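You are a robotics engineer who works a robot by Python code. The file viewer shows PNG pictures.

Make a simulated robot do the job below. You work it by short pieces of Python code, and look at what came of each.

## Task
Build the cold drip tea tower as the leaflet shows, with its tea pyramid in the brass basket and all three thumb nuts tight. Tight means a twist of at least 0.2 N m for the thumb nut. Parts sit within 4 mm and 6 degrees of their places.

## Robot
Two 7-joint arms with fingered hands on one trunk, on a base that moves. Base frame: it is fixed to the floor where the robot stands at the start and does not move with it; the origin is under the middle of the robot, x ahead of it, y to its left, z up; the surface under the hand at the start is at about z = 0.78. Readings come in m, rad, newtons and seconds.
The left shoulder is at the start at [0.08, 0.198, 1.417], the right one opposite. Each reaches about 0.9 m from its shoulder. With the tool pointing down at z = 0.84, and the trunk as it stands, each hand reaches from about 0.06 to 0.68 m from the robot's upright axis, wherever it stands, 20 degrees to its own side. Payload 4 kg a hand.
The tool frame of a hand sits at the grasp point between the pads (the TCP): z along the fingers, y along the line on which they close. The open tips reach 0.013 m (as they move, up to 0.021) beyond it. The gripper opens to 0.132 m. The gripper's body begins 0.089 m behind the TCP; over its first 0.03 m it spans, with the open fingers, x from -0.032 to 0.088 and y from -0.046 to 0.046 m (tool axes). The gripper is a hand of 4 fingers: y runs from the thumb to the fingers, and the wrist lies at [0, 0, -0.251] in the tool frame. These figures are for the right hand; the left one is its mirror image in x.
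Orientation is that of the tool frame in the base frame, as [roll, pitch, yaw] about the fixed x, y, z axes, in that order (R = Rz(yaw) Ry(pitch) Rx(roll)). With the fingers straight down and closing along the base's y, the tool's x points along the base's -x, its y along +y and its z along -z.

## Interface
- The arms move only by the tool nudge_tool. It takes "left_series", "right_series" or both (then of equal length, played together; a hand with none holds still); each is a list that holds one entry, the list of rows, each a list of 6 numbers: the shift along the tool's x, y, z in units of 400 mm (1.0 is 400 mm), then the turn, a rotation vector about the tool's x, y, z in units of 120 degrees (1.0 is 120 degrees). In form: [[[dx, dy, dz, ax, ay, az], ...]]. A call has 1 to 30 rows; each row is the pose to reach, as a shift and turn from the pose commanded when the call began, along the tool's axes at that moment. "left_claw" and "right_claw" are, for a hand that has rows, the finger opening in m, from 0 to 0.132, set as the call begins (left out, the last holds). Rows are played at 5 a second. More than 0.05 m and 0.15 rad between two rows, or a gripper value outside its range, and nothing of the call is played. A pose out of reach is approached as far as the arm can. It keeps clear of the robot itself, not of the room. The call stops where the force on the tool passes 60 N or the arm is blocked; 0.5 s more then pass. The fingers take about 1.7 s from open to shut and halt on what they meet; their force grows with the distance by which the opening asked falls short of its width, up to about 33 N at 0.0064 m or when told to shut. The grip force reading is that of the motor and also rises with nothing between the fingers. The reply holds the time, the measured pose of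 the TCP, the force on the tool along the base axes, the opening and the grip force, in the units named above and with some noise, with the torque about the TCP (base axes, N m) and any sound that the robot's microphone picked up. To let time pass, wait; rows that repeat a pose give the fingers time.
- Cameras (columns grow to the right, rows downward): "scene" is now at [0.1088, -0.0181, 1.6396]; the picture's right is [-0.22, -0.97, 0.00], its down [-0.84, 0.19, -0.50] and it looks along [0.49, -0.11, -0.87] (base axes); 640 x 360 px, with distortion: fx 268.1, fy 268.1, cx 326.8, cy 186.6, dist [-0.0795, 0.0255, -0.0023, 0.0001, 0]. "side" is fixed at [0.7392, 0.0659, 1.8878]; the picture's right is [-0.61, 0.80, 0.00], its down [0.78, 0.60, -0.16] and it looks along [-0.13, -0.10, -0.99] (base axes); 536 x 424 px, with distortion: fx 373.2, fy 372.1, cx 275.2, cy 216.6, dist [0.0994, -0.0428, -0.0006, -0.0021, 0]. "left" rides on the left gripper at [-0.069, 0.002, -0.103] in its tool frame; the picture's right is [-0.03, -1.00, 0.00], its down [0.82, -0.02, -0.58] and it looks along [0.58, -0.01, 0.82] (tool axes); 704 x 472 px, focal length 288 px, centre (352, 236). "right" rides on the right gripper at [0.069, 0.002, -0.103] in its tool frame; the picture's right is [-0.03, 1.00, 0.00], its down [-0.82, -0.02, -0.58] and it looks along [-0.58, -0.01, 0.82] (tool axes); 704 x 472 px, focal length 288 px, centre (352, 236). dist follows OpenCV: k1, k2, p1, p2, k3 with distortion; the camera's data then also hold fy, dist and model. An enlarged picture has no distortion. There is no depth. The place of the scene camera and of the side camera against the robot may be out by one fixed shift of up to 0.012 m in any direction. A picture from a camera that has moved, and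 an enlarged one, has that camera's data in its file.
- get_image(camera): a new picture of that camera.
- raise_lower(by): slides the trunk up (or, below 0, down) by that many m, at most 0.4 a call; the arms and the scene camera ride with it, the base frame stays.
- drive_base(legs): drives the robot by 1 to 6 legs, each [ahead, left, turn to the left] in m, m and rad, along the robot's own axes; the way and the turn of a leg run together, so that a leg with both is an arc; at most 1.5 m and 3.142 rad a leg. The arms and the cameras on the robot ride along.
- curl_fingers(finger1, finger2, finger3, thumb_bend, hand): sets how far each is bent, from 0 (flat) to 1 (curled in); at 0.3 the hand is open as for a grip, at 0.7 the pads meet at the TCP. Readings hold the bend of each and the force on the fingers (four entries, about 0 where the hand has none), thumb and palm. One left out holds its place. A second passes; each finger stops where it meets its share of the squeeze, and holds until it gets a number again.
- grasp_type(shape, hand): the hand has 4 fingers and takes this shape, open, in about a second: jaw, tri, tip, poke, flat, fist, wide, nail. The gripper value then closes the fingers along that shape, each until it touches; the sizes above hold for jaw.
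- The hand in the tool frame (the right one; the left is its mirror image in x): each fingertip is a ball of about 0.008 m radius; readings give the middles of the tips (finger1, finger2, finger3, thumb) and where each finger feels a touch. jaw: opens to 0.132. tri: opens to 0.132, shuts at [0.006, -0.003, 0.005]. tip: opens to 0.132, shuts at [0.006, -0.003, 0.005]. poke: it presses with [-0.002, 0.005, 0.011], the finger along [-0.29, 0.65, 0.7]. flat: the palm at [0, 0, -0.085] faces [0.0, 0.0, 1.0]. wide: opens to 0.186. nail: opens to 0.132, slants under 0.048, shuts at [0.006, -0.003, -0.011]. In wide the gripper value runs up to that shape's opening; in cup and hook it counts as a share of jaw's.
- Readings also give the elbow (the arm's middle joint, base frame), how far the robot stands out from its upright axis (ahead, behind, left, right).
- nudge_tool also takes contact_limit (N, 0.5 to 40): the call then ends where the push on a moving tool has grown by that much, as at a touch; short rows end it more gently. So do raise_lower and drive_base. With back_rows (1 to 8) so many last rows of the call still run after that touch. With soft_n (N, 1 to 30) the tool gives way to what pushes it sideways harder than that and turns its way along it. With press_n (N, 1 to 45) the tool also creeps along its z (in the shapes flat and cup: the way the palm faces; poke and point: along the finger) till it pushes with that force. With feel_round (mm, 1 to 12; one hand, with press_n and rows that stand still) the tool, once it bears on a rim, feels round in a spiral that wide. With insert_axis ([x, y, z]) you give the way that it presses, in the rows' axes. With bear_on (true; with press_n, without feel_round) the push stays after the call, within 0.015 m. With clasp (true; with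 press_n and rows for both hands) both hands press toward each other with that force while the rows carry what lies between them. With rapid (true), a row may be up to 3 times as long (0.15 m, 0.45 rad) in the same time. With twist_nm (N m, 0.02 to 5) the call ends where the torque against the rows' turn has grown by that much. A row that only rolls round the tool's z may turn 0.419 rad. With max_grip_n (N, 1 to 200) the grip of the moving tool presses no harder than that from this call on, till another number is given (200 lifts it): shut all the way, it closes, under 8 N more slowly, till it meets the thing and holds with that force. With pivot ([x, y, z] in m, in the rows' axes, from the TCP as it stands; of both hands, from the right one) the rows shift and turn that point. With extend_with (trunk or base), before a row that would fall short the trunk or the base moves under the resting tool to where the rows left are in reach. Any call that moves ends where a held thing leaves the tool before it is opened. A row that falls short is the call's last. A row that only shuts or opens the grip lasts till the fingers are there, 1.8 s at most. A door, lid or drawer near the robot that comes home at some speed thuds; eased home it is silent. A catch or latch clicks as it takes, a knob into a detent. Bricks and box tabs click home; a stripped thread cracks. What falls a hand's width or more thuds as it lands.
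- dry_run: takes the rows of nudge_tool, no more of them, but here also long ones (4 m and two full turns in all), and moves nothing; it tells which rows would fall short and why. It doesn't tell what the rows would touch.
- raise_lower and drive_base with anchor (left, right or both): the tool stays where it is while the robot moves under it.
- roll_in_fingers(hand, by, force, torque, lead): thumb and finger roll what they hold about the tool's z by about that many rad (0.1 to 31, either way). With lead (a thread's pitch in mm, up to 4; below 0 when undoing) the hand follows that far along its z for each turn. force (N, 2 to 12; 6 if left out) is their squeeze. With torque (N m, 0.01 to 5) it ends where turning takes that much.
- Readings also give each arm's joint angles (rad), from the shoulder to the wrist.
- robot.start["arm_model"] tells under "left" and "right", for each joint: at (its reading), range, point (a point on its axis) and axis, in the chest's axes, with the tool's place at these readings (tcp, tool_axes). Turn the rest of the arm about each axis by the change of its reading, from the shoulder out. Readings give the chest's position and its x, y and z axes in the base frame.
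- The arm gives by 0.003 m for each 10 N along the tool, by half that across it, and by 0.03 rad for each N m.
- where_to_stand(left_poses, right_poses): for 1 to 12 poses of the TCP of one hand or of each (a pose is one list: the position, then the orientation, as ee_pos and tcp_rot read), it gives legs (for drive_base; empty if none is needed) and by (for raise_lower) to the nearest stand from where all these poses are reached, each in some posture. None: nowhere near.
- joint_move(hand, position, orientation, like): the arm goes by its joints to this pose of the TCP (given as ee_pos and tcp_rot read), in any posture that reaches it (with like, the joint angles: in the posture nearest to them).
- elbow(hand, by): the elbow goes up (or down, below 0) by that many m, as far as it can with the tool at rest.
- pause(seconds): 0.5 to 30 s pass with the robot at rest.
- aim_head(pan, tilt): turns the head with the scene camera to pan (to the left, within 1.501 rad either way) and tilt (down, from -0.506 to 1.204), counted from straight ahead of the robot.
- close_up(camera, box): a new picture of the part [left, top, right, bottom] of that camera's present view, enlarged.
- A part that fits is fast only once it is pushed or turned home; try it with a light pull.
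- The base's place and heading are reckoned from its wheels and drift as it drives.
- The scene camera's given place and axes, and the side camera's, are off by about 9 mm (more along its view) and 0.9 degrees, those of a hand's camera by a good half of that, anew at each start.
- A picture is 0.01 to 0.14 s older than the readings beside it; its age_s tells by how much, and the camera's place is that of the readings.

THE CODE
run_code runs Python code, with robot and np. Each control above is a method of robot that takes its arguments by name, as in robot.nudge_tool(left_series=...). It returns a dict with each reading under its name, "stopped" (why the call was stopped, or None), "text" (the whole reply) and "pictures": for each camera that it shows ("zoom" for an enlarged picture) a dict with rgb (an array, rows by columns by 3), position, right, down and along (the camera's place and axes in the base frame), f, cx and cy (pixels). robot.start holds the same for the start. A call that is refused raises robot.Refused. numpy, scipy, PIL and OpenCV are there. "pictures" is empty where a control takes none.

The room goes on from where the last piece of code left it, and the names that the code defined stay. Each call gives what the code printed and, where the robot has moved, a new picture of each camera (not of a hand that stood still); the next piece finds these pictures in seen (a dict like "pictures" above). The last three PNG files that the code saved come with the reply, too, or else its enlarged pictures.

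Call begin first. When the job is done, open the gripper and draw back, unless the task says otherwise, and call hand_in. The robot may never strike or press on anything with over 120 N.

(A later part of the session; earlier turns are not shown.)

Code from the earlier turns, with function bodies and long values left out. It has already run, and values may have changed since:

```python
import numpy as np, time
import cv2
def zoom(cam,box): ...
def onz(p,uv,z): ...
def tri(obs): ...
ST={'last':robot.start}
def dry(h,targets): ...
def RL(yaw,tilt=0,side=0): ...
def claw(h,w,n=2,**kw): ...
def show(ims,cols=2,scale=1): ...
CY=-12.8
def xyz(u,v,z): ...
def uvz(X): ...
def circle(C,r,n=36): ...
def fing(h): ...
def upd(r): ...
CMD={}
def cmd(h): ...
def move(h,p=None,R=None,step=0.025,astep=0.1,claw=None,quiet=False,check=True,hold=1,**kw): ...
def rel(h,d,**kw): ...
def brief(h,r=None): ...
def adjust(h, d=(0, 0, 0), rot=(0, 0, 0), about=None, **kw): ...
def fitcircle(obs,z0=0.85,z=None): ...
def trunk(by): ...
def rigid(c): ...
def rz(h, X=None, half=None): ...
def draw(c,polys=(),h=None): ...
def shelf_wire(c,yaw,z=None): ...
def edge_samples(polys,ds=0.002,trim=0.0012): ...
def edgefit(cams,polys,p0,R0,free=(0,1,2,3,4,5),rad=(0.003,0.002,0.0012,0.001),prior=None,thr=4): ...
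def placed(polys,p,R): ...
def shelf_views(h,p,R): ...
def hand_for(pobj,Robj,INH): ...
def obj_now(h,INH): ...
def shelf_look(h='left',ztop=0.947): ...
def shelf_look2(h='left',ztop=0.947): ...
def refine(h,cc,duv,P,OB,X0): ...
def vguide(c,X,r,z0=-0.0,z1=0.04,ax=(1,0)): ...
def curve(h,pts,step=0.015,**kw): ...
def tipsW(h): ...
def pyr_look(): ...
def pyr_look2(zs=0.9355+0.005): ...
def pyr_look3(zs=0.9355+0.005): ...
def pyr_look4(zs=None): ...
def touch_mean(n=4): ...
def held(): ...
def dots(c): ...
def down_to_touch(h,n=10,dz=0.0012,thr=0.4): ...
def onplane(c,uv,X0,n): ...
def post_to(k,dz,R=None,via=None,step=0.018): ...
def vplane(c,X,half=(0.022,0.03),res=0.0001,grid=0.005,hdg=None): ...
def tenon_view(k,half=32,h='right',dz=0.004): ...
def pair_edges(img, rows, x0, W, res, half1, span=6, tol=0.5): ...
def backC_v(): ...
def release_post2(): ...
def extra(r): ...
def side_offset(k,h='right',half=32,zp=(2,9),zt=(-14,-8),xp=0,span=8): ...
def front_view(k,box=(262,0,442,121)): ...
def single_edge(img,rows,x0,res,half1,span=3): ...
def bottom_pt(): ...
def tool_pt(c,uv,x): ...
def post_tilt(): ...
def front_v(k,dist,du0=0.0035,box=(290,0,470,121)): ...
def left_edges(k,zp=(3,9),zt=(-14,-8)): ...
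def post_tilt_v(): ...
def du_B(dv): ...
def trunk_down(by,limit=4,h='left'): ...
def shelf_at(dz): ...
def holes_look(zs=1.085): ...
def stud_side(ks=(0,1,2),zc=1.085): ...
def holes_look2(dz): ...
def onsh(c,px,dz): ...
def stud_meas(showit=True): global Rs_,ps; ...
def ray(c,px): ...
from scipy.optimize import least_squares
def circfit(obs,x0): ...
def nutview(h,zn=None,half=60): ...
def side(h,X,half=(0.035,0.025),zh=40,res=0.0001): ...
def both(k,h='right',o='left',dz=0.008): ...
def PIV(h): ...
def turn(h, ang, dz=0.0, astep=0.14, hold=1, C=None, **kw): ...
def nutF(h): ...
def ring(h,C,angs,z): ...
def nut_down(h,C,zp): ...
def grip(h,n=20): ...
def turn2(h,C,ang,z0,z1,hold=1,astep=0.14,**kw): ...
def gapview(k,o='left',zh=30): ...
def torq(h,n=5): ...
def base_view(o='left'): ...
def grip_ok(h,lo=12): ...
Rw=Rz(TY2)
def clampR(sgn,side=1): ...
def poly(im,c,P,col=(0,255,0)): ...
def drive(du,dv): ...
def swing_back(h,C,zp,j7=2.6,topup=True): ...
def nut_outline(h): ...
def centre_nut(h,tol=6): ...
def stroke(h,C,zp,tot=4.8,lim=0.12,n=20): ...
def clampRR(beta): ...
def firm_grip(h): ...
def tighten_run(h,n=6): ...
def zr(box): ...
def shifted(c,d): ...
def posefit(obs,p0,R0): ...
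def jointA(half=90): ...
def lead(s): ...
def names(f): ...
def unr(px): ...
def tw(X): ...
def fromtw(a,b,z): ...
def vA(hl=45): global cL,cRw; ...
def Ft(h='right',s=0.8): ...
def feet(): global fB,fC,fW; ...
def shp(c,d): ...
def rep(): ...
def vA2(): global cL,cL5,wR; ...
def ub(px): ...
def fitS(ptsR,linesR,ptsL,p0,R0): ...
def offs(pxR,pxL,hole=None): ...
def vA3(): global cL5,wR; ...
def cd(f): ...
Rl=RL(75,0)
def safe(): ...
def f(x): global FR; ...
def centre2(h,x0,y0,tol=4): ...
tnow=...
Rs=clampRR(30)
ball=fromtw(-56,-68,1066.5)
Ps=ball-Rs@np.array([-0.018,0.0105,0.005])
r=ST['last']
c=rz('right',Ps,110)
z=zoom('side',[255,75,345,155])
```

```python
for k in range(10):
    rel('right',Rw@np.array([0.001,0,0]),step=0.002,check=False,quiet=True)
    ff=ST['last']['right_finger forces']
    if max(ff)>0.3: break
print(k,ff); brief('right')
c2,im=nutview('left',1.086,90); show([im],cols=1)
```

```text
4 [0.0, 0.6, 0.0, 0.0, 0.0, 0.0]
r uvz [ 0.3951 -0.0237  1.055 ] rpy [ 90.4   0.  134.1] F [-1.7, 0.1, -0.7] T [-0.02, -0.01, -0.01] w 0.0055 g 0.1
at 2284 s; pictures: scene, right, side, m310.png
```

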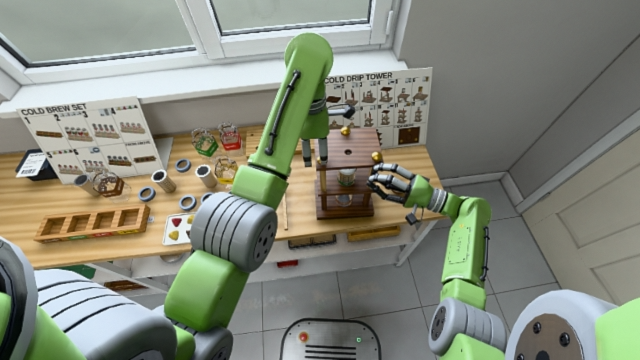

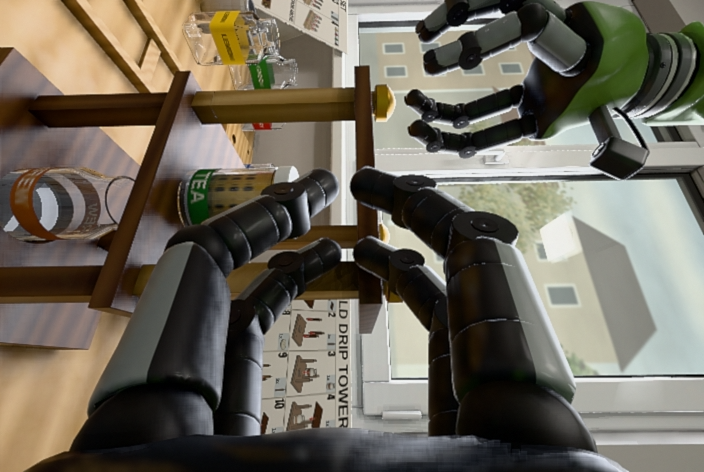

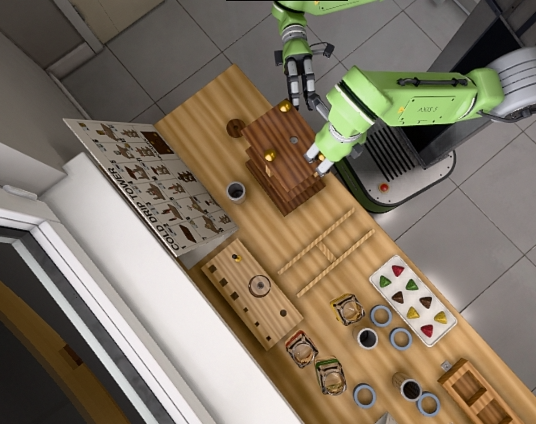

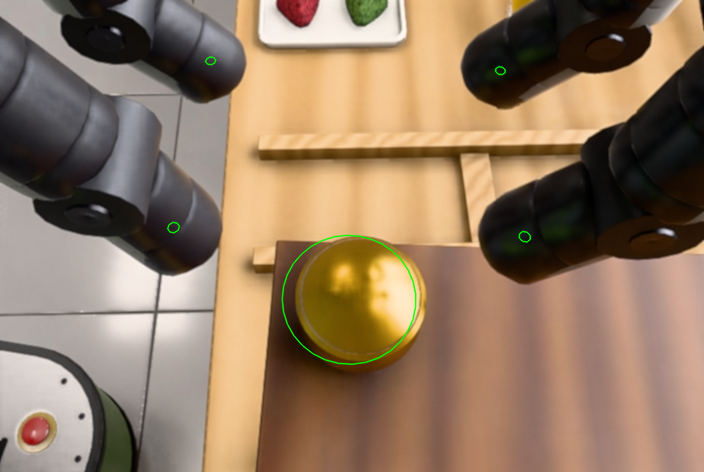

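```python
CB3=onz(c2,(361,301),1.086); print(tw(CB3))
move('left',np.r_[CB3[:2],1.0845]-Rl@PIV('left'),Rl,step=0.004,contact_limit=2.5)
p,R=cmd('left'); move('left',np.r_[p[:2],1.0873],R,step=0.002,check=False,hold=2)
ok,im=centre2('left',356,142,tol=3); print(ok); brief('left'); fing('left'); brief('right'); fing('right'); show([im],cols=1)
```

```text
[ -27.4795   70.1496 1086.    ]
l uvz [0.4479 0.1244 1.0906] rpy [179.9  -0.1  74.9] F [-0.2, -0.5, 0.3] T [0.0, -0.02, 0.01] w 0.045 g 0.1 
l uvz [0.4489 0.1249 1.0865] rpy [179.9  -0.1  74.9] F [-0.3, -0.1, 0.7] T [0.0, 0.01, 0.0] w 0.045 g 0.1 
  outline 362.0 135 210 z 1.0865
  outline 352.0 141 208 z 1.088
True
l uvz [0.4508 0.1251 1.088 ] rpy [179.9  -0.1  74.9] F [0.1, 0.5, -0.2] T [0.05, -0.03, 0.0] w 0.045 g 0.0 
   w 0.045 g 0.0 ff [0.0, 0.0, 0.1, 0.1, 0.0, 0.1] tips [[-0.0175, 0.0298, 0.0052], [0.0183, 0.029, 0.005], [0.0187, -0.0286, 0.0043], [-0.0175, -0.0307, 0.0049]] []
r uvz [ 0.3953 -0.0235  1.055 ] rpy [ 90.4   0.  134.1] F [-0.8, -0.3, 0.0] T [0.01, 0.0, 0.01] w 0.0053 g 0.1 
   w 0.0053 g 0.1 ff [0.0, 0.5, 0.0, 0.0, 0.0, 0.0] tips [[0.0175, 0.0103, 0.0055], [-0.0176, 0.0112, 0.0043], [-0.0184, -0.0098, 0.0055], [0.0181, -0.0099, 0.0049]] [('right_touch', [None, [-0.0228, 0.0083, 0.0139], None, None])]
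at 2288 s; pictures: scene, left, side, m311.png
```

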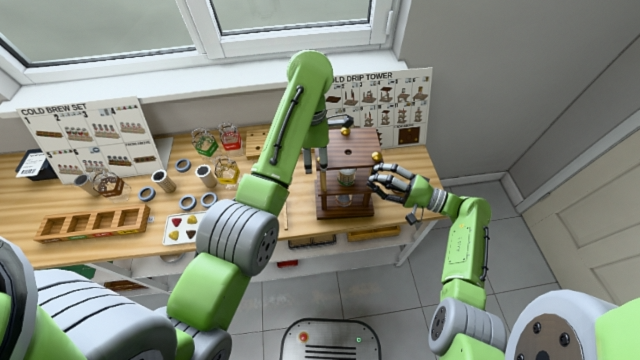

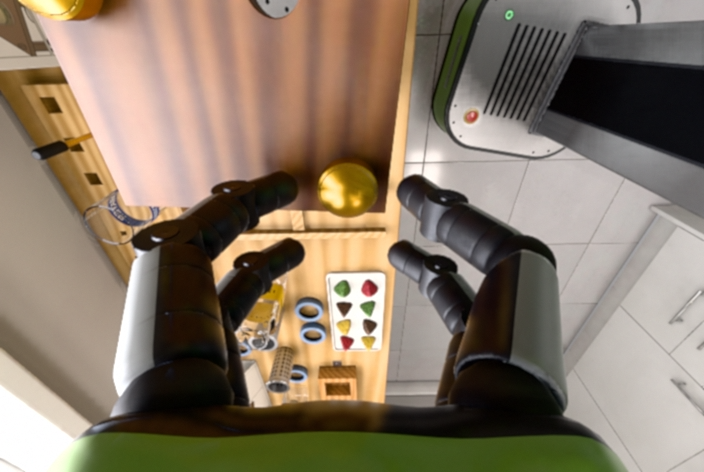

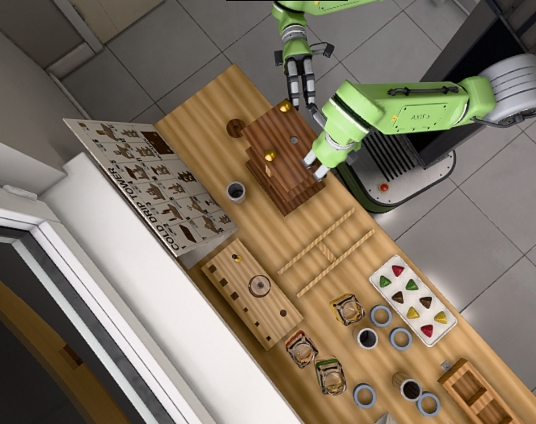

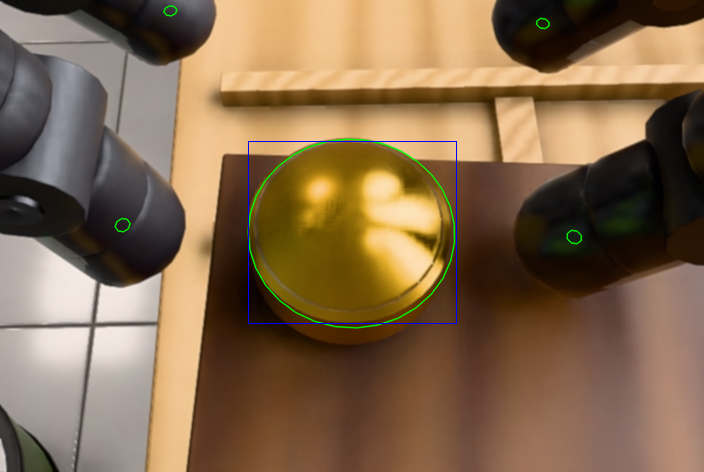

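```python
claw('left',0.005,7,max_grip_n=28)
brief('left'); fing('left')
if grip_ok('left',16):
    p,R=cmd('left'); Cn=p+R@PIV('left'); j0=ST['last']['left_joint angles'][6]
    tnow()
    for i in range(7):
        r=turn2('left',Cn,0.11,Cn[2],Cn[2],astep=0.04,twist_nm=0.25); t=tnow()
        tc=r.get('left_touch'); print('     touch x',[None if q is None else q[0] for q in (tc or [])],'R ff',r['right_finger forces'][1],'RF',r['right_ft_force'])
        if r['stopped'] or not grip_ok('left',16) or t>0.33 or np.linalg.norm(r['left_ft_force'])>7: break
    if grip_ok('left',16): torq('left',2)
    claw('left',0.044,3)
brief('left'); fing('left'); brief('right')
c,im=nutview('left',None,70); show([im],cols=1)
```

```text
l uvz [0.4498 0.1265 1.0878] rpy [180.   -0.3  74.8] F [-0.8, -0.9, 0.7] T [0.05, -0.01, -0.08] w 0.0193 g 28.2 
   w 0.0193 g 28.2 ff [25.5, 0.0, 0.0, 0.1, 25.9, 0.0] tips [[-0.0179, 0.0181, 0.004], [0.0185, 0.0047, -0.0003], [0.0187, -0.0048, -0.0004], [-0.0175, -0.017, 0.0042]] [('left_touch', [[-0.0187, 0.013, 0.0036], None, None, [-0.0186, -0.012, 0.0046]])]
  now twist -0.069 F [-0.8, -0.9, 0.7] T [0.05, -0.01, -0.08] turned 0.00 ff [25.5, 0.0, 0.0, 0.1, 25.9, 0.0] None
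  now twist 0.137 F [0.7, -0.1, 0.3] T [-0.01, -0.03, 0.15] turned 0.10 ff [26.8, 0.0, 0.0, 0.0, 25.4, 0.0] None
     touch x [-0.0182, None, None, -0.019] R ff 0.9 RF [-0.6, -0.3, 0.1]
  now twist 0.282 F [2.0, -0.7, -0.4] T [0.05, -0.05, 0.32] turned 0.19 ff [28.3, 0.0, 0.1, 0.0, 26.1, 0.0] None
     touch x [-0.0191, None, None, -0.0192] R ff 1.9 RF [-2.4, 0.6, 0.3]
  now twist 0.164 F [1.5, 0.8, 0.3] T [0.02, -0.03, 0.18] turned 0.30 ff [27.4, 0.1, 0.0, 0.1, 26.5, 0.0] None
     touch x [-0.0187, None, None, -0.0193] R ff 0.0 RF [-0.5, -0.7, -0.1]
  now twist 0.230 F [2.5, 1.5, -0.1] T [0.0, 0.01, 0.25] turned 0.40 ff [27.8, 0.1, 0.1, 0.1, 26.5, 0.0] None
     touch x [-0.0186, None, None, -0.0191] R ff 0.0 RF [-0.8, -1.2, 0.0]
  now twist 0.356 F [1.7, 0.7, -0.7] T [0.01, -0.06, 0.37] turned 0.49 ff [28.7, 0.0, 0.0, 0.0, 27.1, 0.1] None
     touch x [-0.0196, None, None, -0.0184] R ff 0.0 RF [-1.9, 1.2, 0.0]
  twist about nut 0.303 F [1.71 0.07 0.23] T [-0.005 -0.025  0.325] ff [27.3, 0.1, 0.1, 0.0, 26.3, 0.0] j7 0.937 pinch [0.4504 0.1055 1.0821]
l uvz [0.4583 0.1213 1.0866] rpy [180.   -0.1  43.7] F [0.6, 0.1, -0.1] T [-0.01, 0.02, 0.03] w 0.0429 g 0.0 
   w 0.0429 g 0.0 ff [0.0, 0.0, 0.1, 0.1, 0.0, 0.1] tips [[-0.0175, 0.0293, 0.0051], [0.018, 0.0299, 0.0061], [0.0182, -0.0302, 0.0048], [-0.0191, -0.0299, 0.006]] []
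r uvz [ 0.3944 -0.0232  1.0531] rpy [ 90.   -0.2 134.2] F [-0.3, 0.3, -0.2] T [0.01, 0.0, 0.02] w 0.005 g 0.0
at 2299 s; pictures: scene, left, side, m312.png
```

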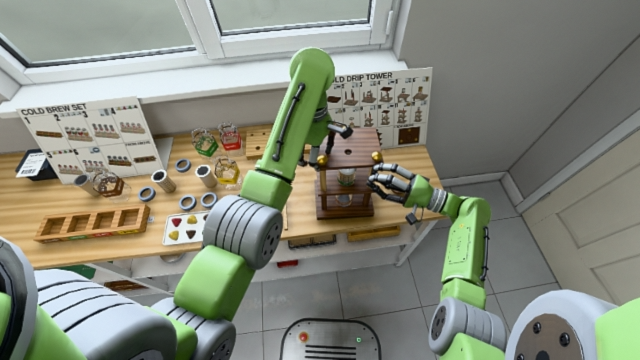

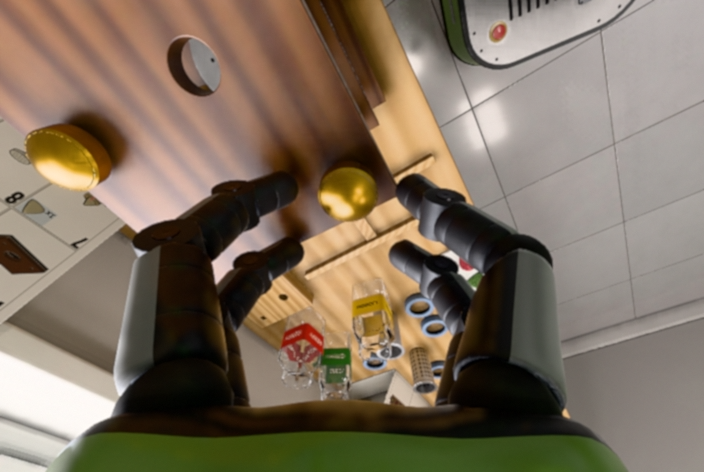

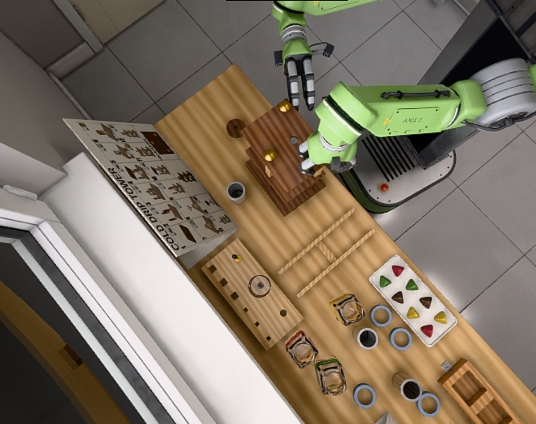

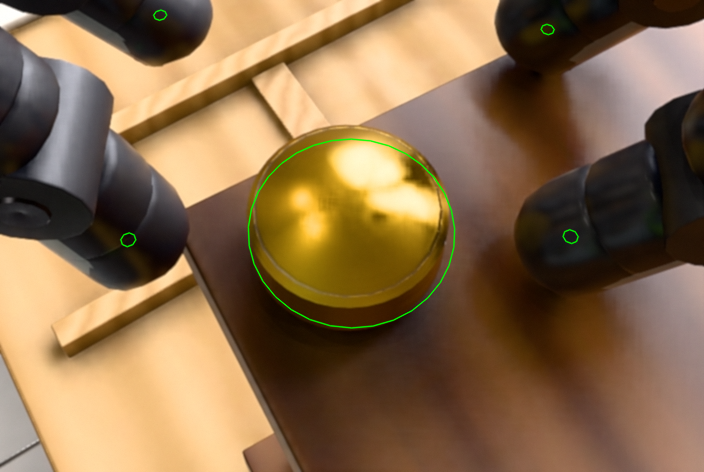

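```python
rel('left',[0,0,0.035],step=0.004,contact_limit=3)
rel('right',Rw@np.array([-0.012,-0.004,0]),step=0.003,contact_limit=3)
curve('right',[(fromtw(-92,-130,1056),Rs),(fromtw(-50,-190,1056),Rs)],contact_limit=2)
move('left',xyz(0.50,0.25,1.135),RL(60,0),step=0.015)
z=zoom('scene',[295,105,395,225]); z2=zoom('side',[225,85,355,225]); show([z['rgb'],z2['rgb']],cols=2)
z=zoom('scene',[315,62,440,150]); show([cv2.resize(z['rgb'],None,fx=2,fy=2,interpolation=cv2.INTER_CUBIC)],cols=1)
```

```text
l uvz [0.4592 0.1217 1.1221] rpy [180.   -0.1  43.5] F [-0.6, -0.1, 0.1] T [-0.02, -0.02, 0.02] w 0.0429 g 0.1 
r uvz [ 0.3823 -0.0278  1.0546] rpy [ 90.1  -0.2 134.2] F [-0.8, 0.2, 0.8] T [0.01, 0.01, -0.03] w 0.0051 g 0.0 
r uvz [ 0.4152 -0.1519  1.054 ] rpy [ 90.   -0.2 134.4] F [0.7, -0.5, -0.5] T [-0.02, -0.01, 0.04] w 0.0051 g 0.0 
l uvz [0.4995 0.2489 1.1365] rpy [-179.9    0.2   59.6] F [0.2, 0.2, -0.8] T [0.0, 0.02, 0.02] w 0.0429 g 0.0
at 2311 s; pictures: scene, right, left, side, m313.png, m314.png
```

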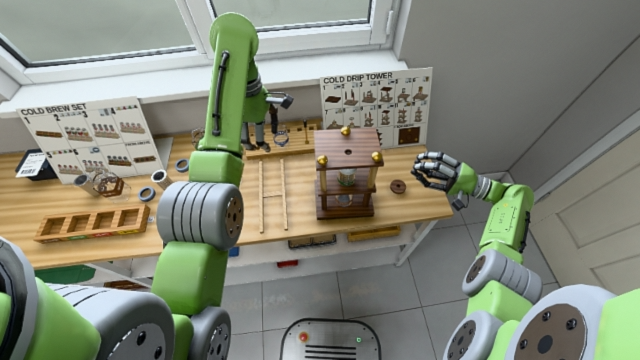

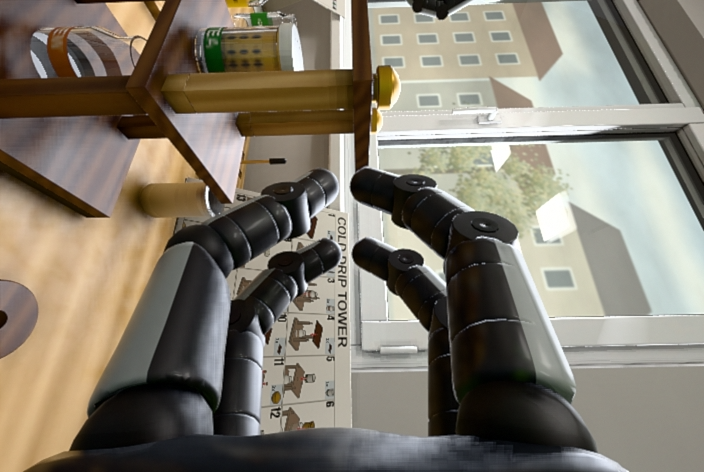

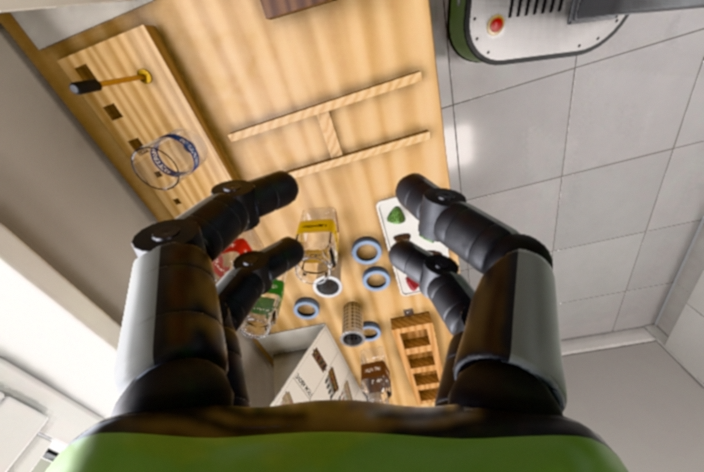

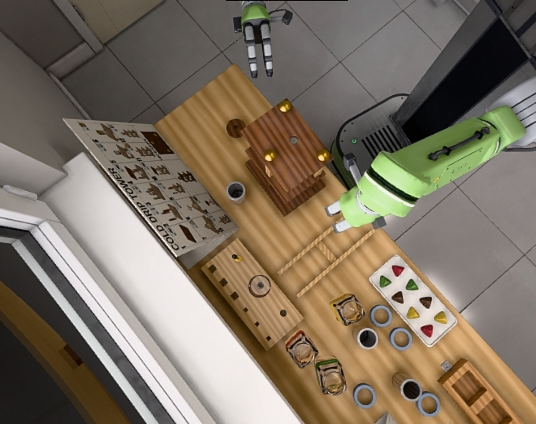

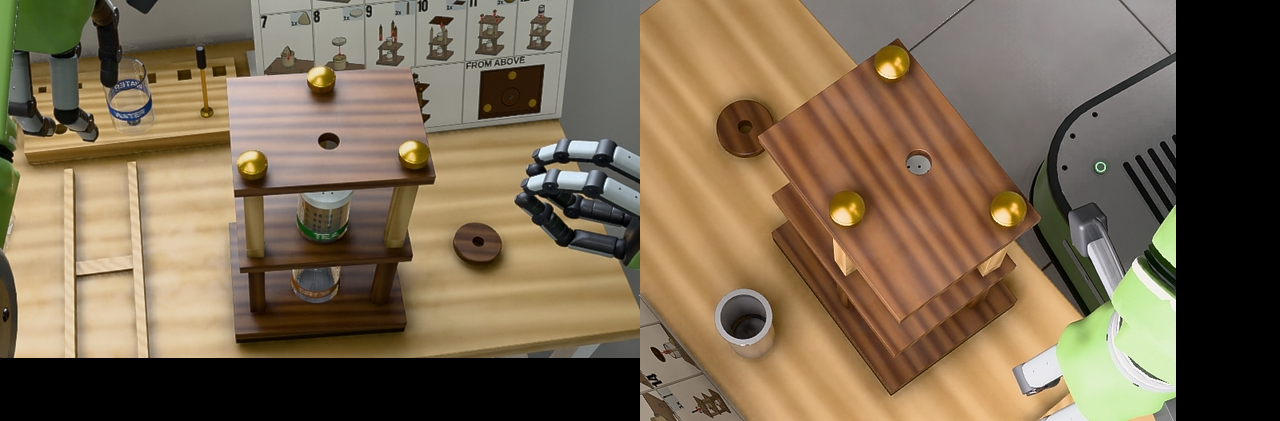

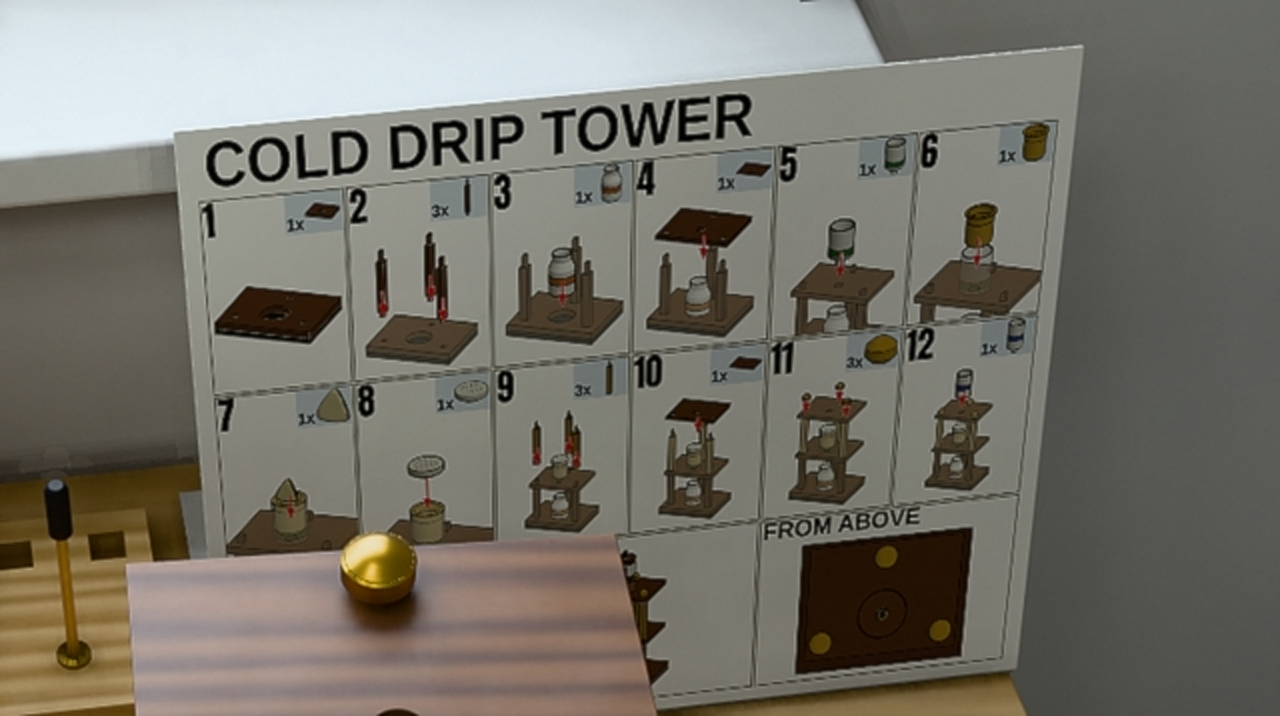

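```python
cd(drive); cd(xyz); cd(uvz)
move('right',fromtw(-30,-230,960),clampRR(50),step=0.015,contact_limit=3)
print(ST['last']['stopped'])
c=rz('right',xyz(0.73,-0.06,0.84),70); show([cv2.resize(np.rot90(c['rgb'],-1).copy(),None,fx=1.4,fy=1.4,interpolation=cv2.INTER_CUBIC)],cols=1)
```

```text
drive (du, dv) : ST 'last' [] 'robot x, y, heading' [] 2 [] =>hd; Rz np .degrees hd (1) unary_negative (1) Duv du, dv 0 (3) @ =>d; upd robot .drive_base float d 0 [] (1) float d 1 [] (1) 0 build_list3 build_list1 ('legs',) (1) (1) =>r; extra r (1) ; CMD .clear (0) ; print r 'stopped' [] r 'robot x, y, heading' [] uvz r 'chest position' [] (1) (3) ; brief 'left' (1) ; brief 'right' (1) ; return_const None 

xyz (u, v, z) : o2n RC np .array u, v z build_list3 (1) @ (1) return_value 

uvz (X) : RC .T XB0 Rot .from_euler 'z' FR 'a' [] unary_negative (2) .as_matrix (0) np .array X (1) XB0 - FR 't' [] - @ + @ return_value 

r uvz [ 0.4314 -0.1938  0.9606] rpy [ 89.9   0.  114.4] F [-0.9, 0.0, -0.4] T [0.01, -0.02, 0.02] w 0.0051 g 0.2 
None
at 2315 s; pictures: scene, right, side, m315.png
```

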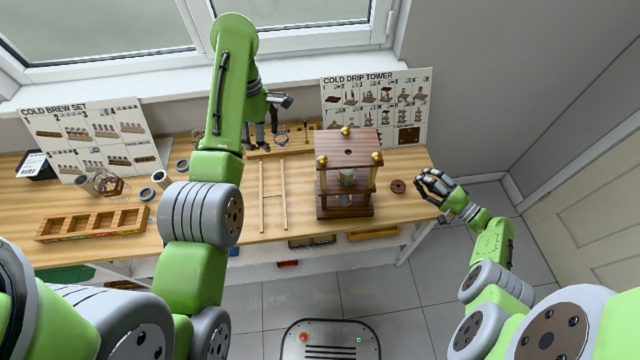

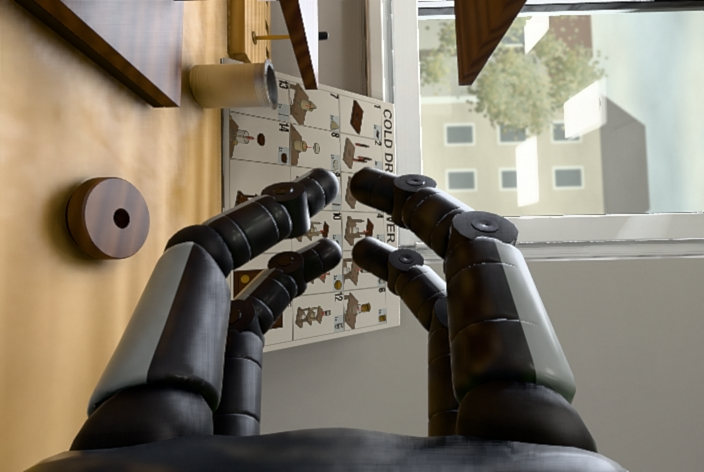

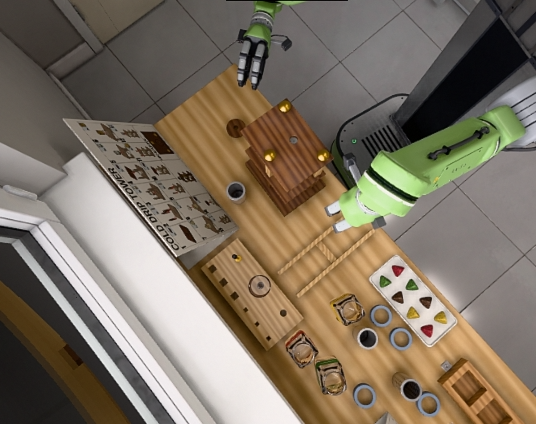

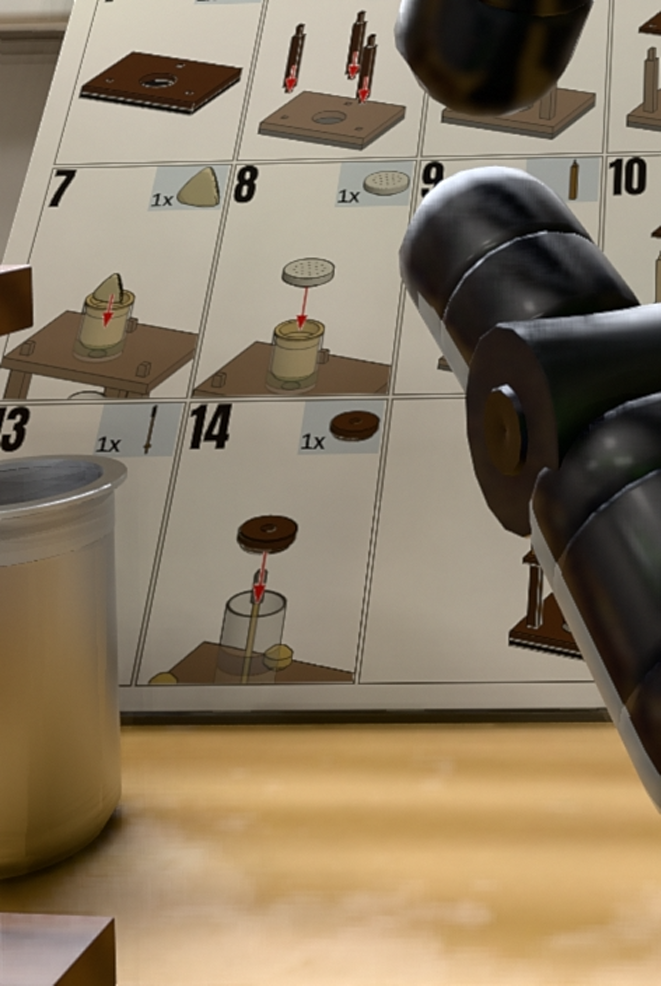

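```python
move('right',xyz(0.38,-0.24,1.14),clampRR(40),step=0.02,contact_limit=3)
print(ST['last']['stopped'])
move('left',xyz(0.48,0.27,1.10),RL(CY+20,0),step=0.02)
drive(0.125,0.02)
print(ST['last']['left_joint angles'])
```

```text
r uvz [ 0.3818 -0.2375  1.136 ] rpy [ 90.1  -0.1 124.4] F [0.8, -0.3, 0.9] T [0.01, -0.01, 0.01] w 0.0051 g 0.0 
None
l uvz [0.4819 0.2695 1.0998] rpy [-179.7   -0.1    6.9] F [-0.2, 0.7, 1.1] T [-0.03, 0.0, 0.05] w 0.0429 g 0.0 
None [0.0797, 0.1698, -0.401] [0.0443 0.1784 1.4224]
l uvz [0.6081 0.2896 1.098 ] rpy [-179.7    0.1    6.9] F [-1.1, -0.7, -0.6] T [-0.01, -0.01, -0.01] w 0.0429 g 0.1 
r uvz [ 0.5059 -0.2198  1.1368] rpy [ 90.1  -0.2 124.3] F [0.0, -0.5, 0.3] T [-0.02, 0.02, -0.01] w 0.0051 g 0.1 
[0.021, -0.024, 1.333, 0.73, 1.208, -2.772, 0.134]
at 2328 s; pictures: scene, right, left, side
```

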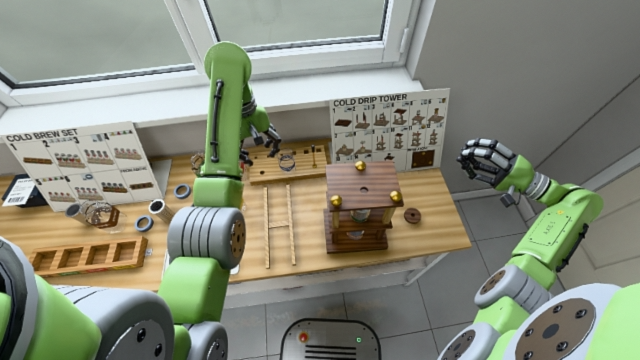

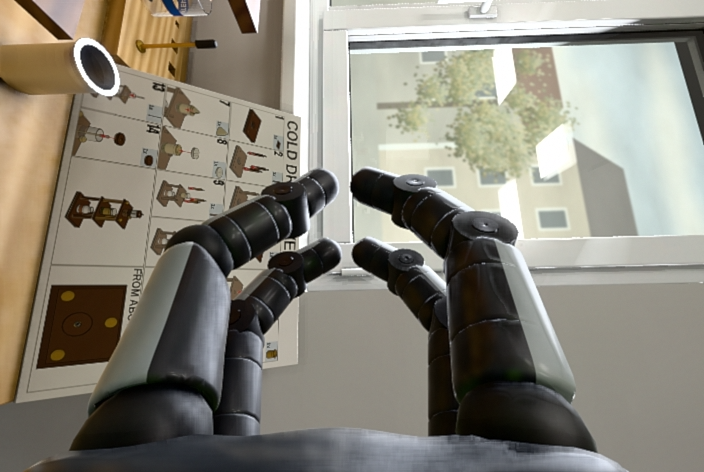

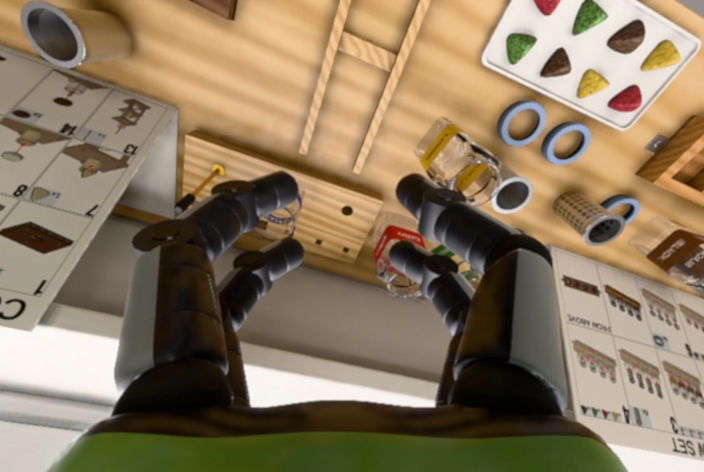

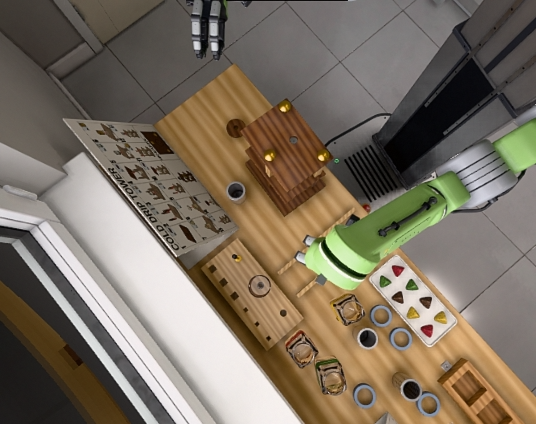

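```python
upd(robot.raise_lower(by=-0.10)); CMD.clear()
claw('left',0.075,n=3)
Rg_=RL(CY+10,0)
G0=xyz(0.752,0.238,0.899)
print(dry('left',[(G0+np.array([0,0,0.075]),Rg_),(G0+np.array([0,0,-0.02]),Rg_)]))
move('left',G0+np.array([0,0,0.075]),Rg_,step=0.02,contact_limit=4)
cg1=rz('left',G0,75)
show([draw(cg1,[circle(G0,0.028,48)])],cols=1)
```

```text
every row is in reach
l uvz [0.7556 0.235  0.9736] rpy [179.8   0.1  -3.1] F [1.5, 0.1, 0.1] T [0.0, 0.0, -0.02] w 0.0751 g 0.1
at 2337 s; pictures: scene, right, left, side, m316.png
```

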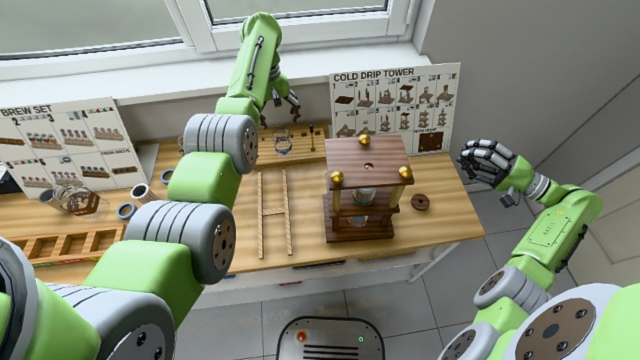

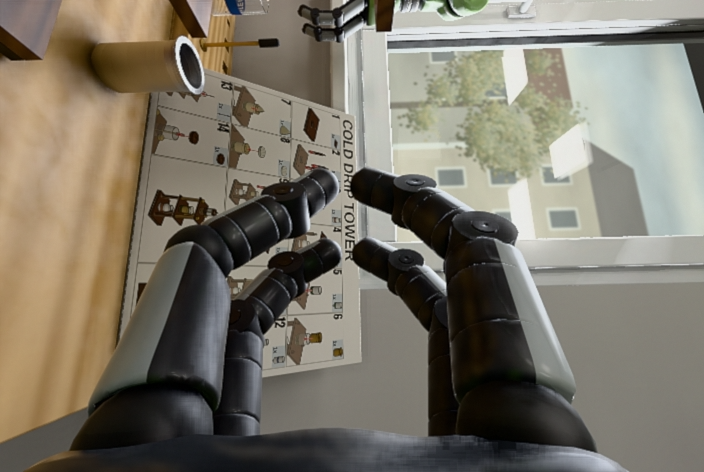

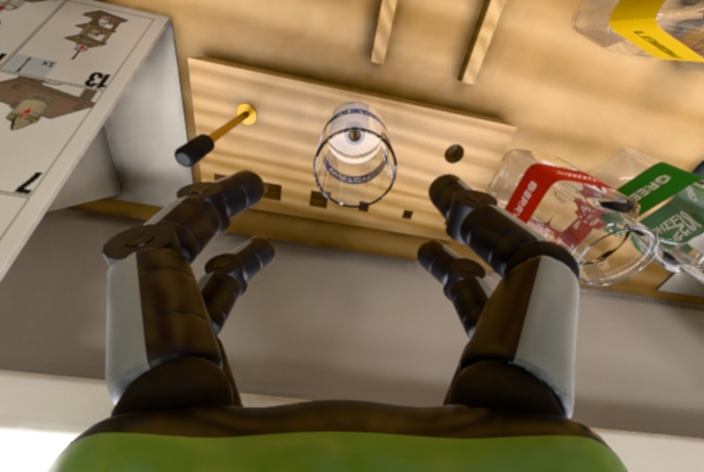

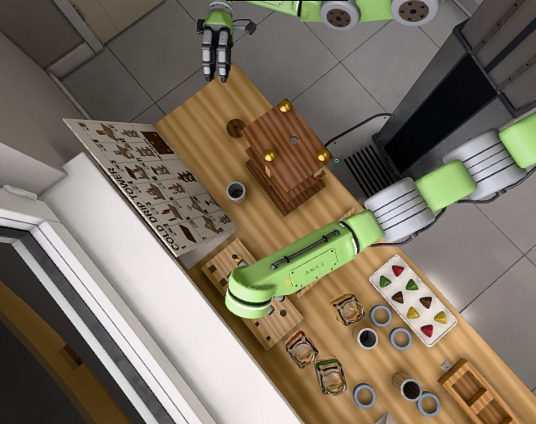

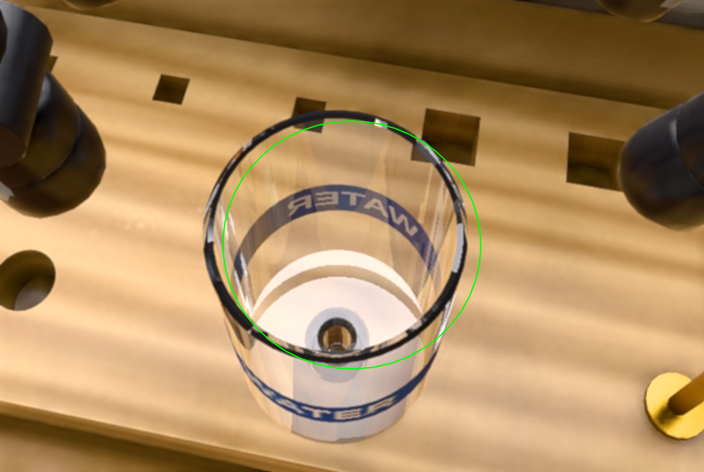

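```python
def fitrim(obs,x0,freez=False):
    def f(x):
        out=[]
        for c,pts in obs:
            for px in pts:
                X=onz(c,px,x[3] if freez else x0[3]); out.append((np.linalg.norm(X[:2]-x[:2])-x[2])*1000)
        return out
    s=least_squares(f,np.array(x0,float)[:4 if freez else 3],x_scale=0.001); print('rim',uvz(np.r_[s.x[:2],s.x[3] if freez else x0[3]]),'r',s.x[2].round(4),'res',np.abs(s.fun).max().round(2))
    return s.x
pg1=[(204,238),(468,238),(340,109),(338,366),(240,150),(432,146),(245,330),(430,326)]
x=fitrim([(cg1,pg1)],[G0[0],G0[1],0.028,0.899])
G1=np.r_[x[:2],0.899]
cn1=rz('left',xyz(0.753,0.137,0.87),75)
move('left',G1+np.array([0,0,0.025]),Rg_,step=0.012,contact_limit=3)
cg2=rz('left',G1,95)
cn2=rz('left',xyz(0.753,0.137,0.87),95)
show([draw(cg2,[circle(G1,x[2],48)]),cg2['rgb'],cn1['rgb'],cn2['rgb']],cols=2)
```

```text
rim [0.7532 0.2416 0.899 ] r 0.0291 res 0.36
l uvz [0.7531 0.2428 0.9223] rpy [179.8  -0.1  -3.1] F [-0.3, 0.4, -0.4] T [-0.01, 0.01, 0.02] w 0.0751 g 0.0
at 2340 s; pictures: scene, left, side, m317.png
```

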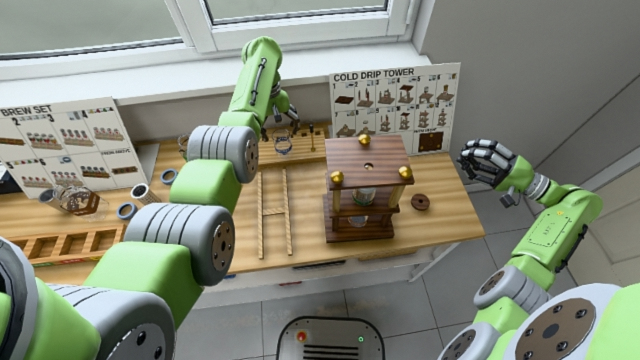

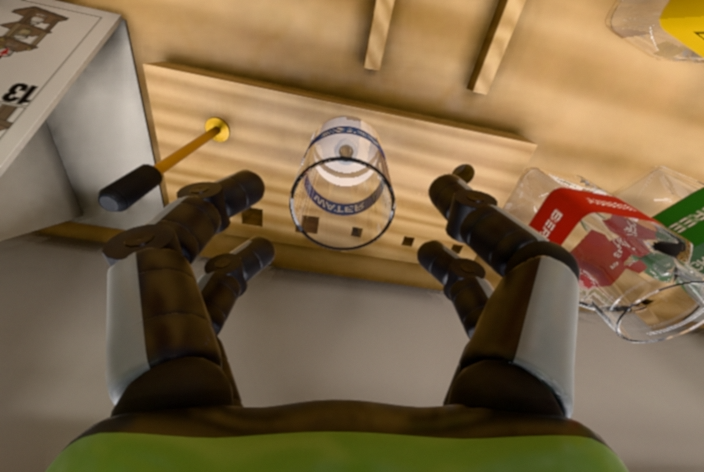

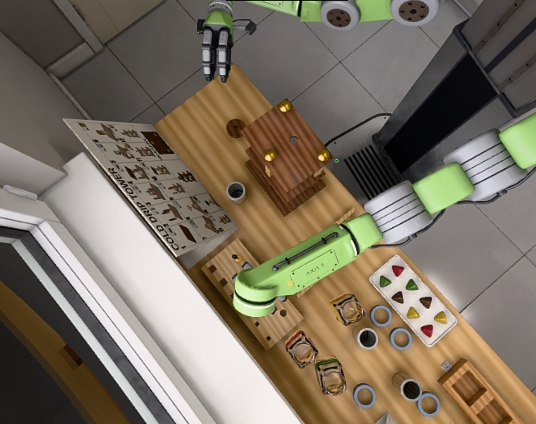

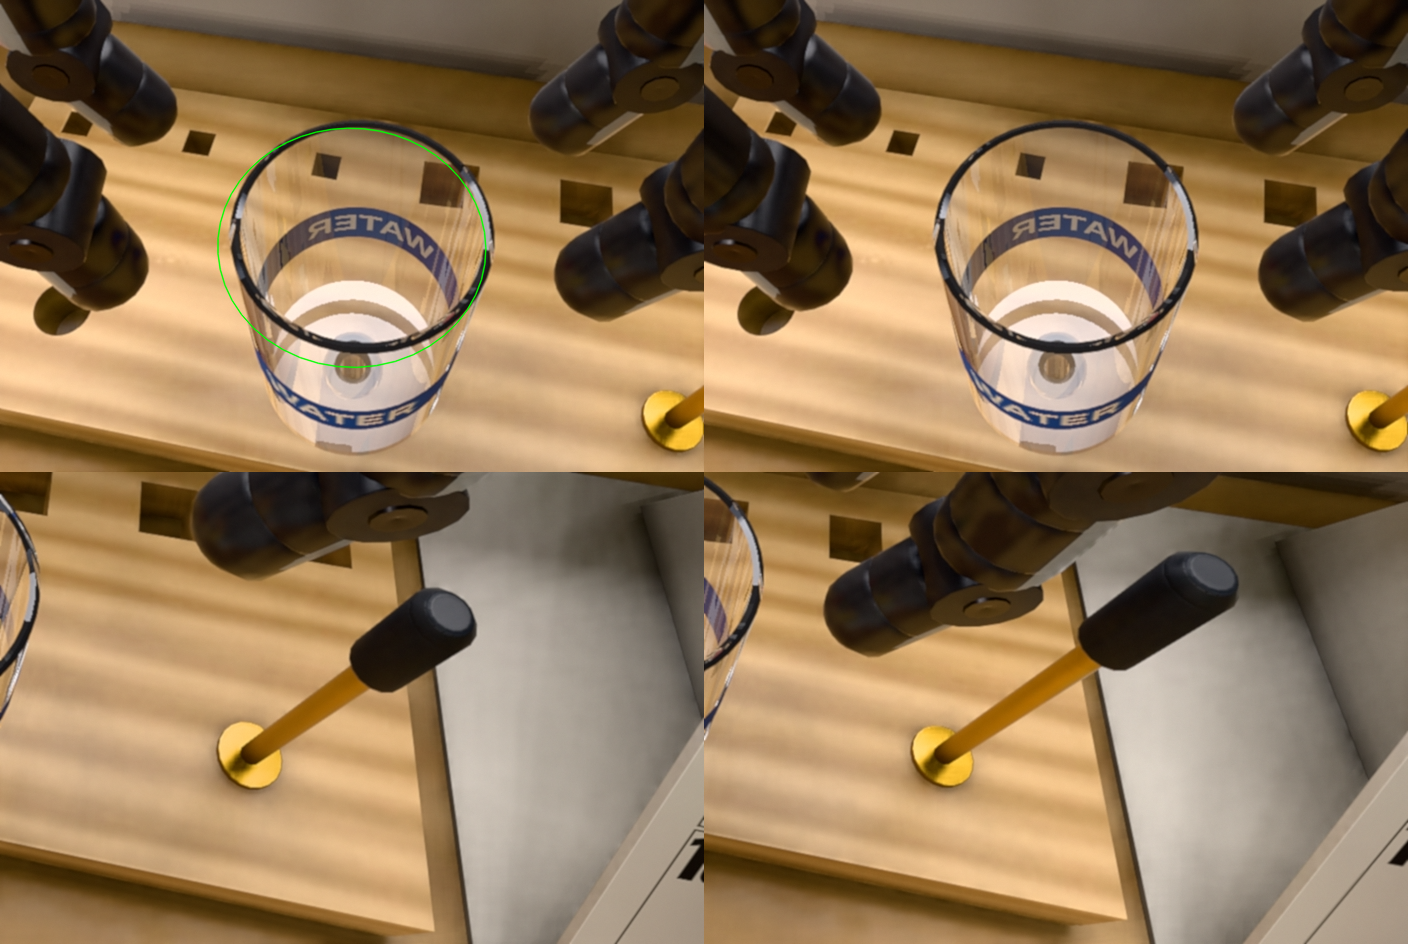

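```python
pg2=[(231,240),(496,236),(362,119),(362,353),(268,152),(458,152),(270,320),(456,318)]
x=fitrim([(cg1,pg1),(cg2,pg2)],[G1[0],G1[1],0.029,0.899],True)
x2=fitrim([(cg2,pg2)],[G1[0],G1[1],0.029,x[3]])
for zz in (0.893,0.896,0.899): fitrim([(cg2,pg2)],[G1[0],G1[1],0.029,zz]); fitrim([(cg1,pg1)],[G1[0],G1[1],0.029,zz])
Xf=tri([(cn1,(250,755-472)),(cn2,(942-704,756-472))]); Xh=tri([(cn1,(448,612-472)),(cn2,(1210-704,574-472))])
print(uvz(Xf[0]),Xf[1],uvz(Xh[0]),Xh[1])
print(uvz(onz(cg2,(353,367),0.812)), uvz(onz(cg1,(337,336),0.812)))
```

```text
rim [0.7464 0.2392 0.9172] r 0.0258 res 1.45
rim [0.7465 0.2383 0.9172] r 0.0253 res 0.49
rim [0.7599 0.2399 0.893 ] r 0.0304 res 0.59
rim [0.7556 0.2421 0.893 ] r 0.03 res 0.37
rim [0.7582 0.2397 0.896 ] r 0.0298 res 0.58
rim [0.7544 0.2418 0.896 ] r 0.0295 res 0.37
rim [0.7566 0.2395 0.899 ] r 0.0291 res 0.57
rim [0.7532 0.2416 0.899 ] r 0.0291 res 0.36
[0.7474 0.1498 0.8355] [0.5, 0.5] [0.7504 0.1468 0.9369] [0.4, 0.4]
[0.7528 0.2393 0.812 ] [0.7533 0.2419 0.812 ]
at 2340 s; pictures: none, as the robot has not moved
```

```python
G2=xyz(0.7538,0.2396,0.901)
move('left',np.r_[G2[:2],0.915],Rg_,step=0.004,contact_limit=3)
move('left',np.r_[G2[:2],0.880],Rg_,step=0.006,contact_limit=2)
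fing('left')
cg3=rz('left',G2+np.array([0,0,-0.015]),130)
show([draw(cg3,[circle(G2,0.0285,48),circle(np.r_[G2[:2],0.812],0.005,24)],'left')],cols=1)
```

```text
l uvz [0.7544 0.24   0.9152] rpy [179.8   0.1  -2.5] F [0.4, -0.5, 0.6] T [0.0, 0.05, 0.01] w 0.0751 g 0.0 
l uvz [0.755  0.2396 0.8785] rpy [179.8   0.2  -2.5] F [0.7, 0.0, 0.3] T [-0.02, -0.01, 0.01] w 0.0751 g 0.0 
   w 0.0751 g 0.0 ff [0.1, 0.0, 0.1, 0.1, 0.1, 0.0] tips [[-0.0184, 0.0456, 0.0048], [0.0179, 0.0458, 0.0058], [0.0178, -0.0456, 0.0053], [-0.0187, -0.0447, 0.0061]] []
at 2343 s; pictures: scene, left, side, m318.png
```

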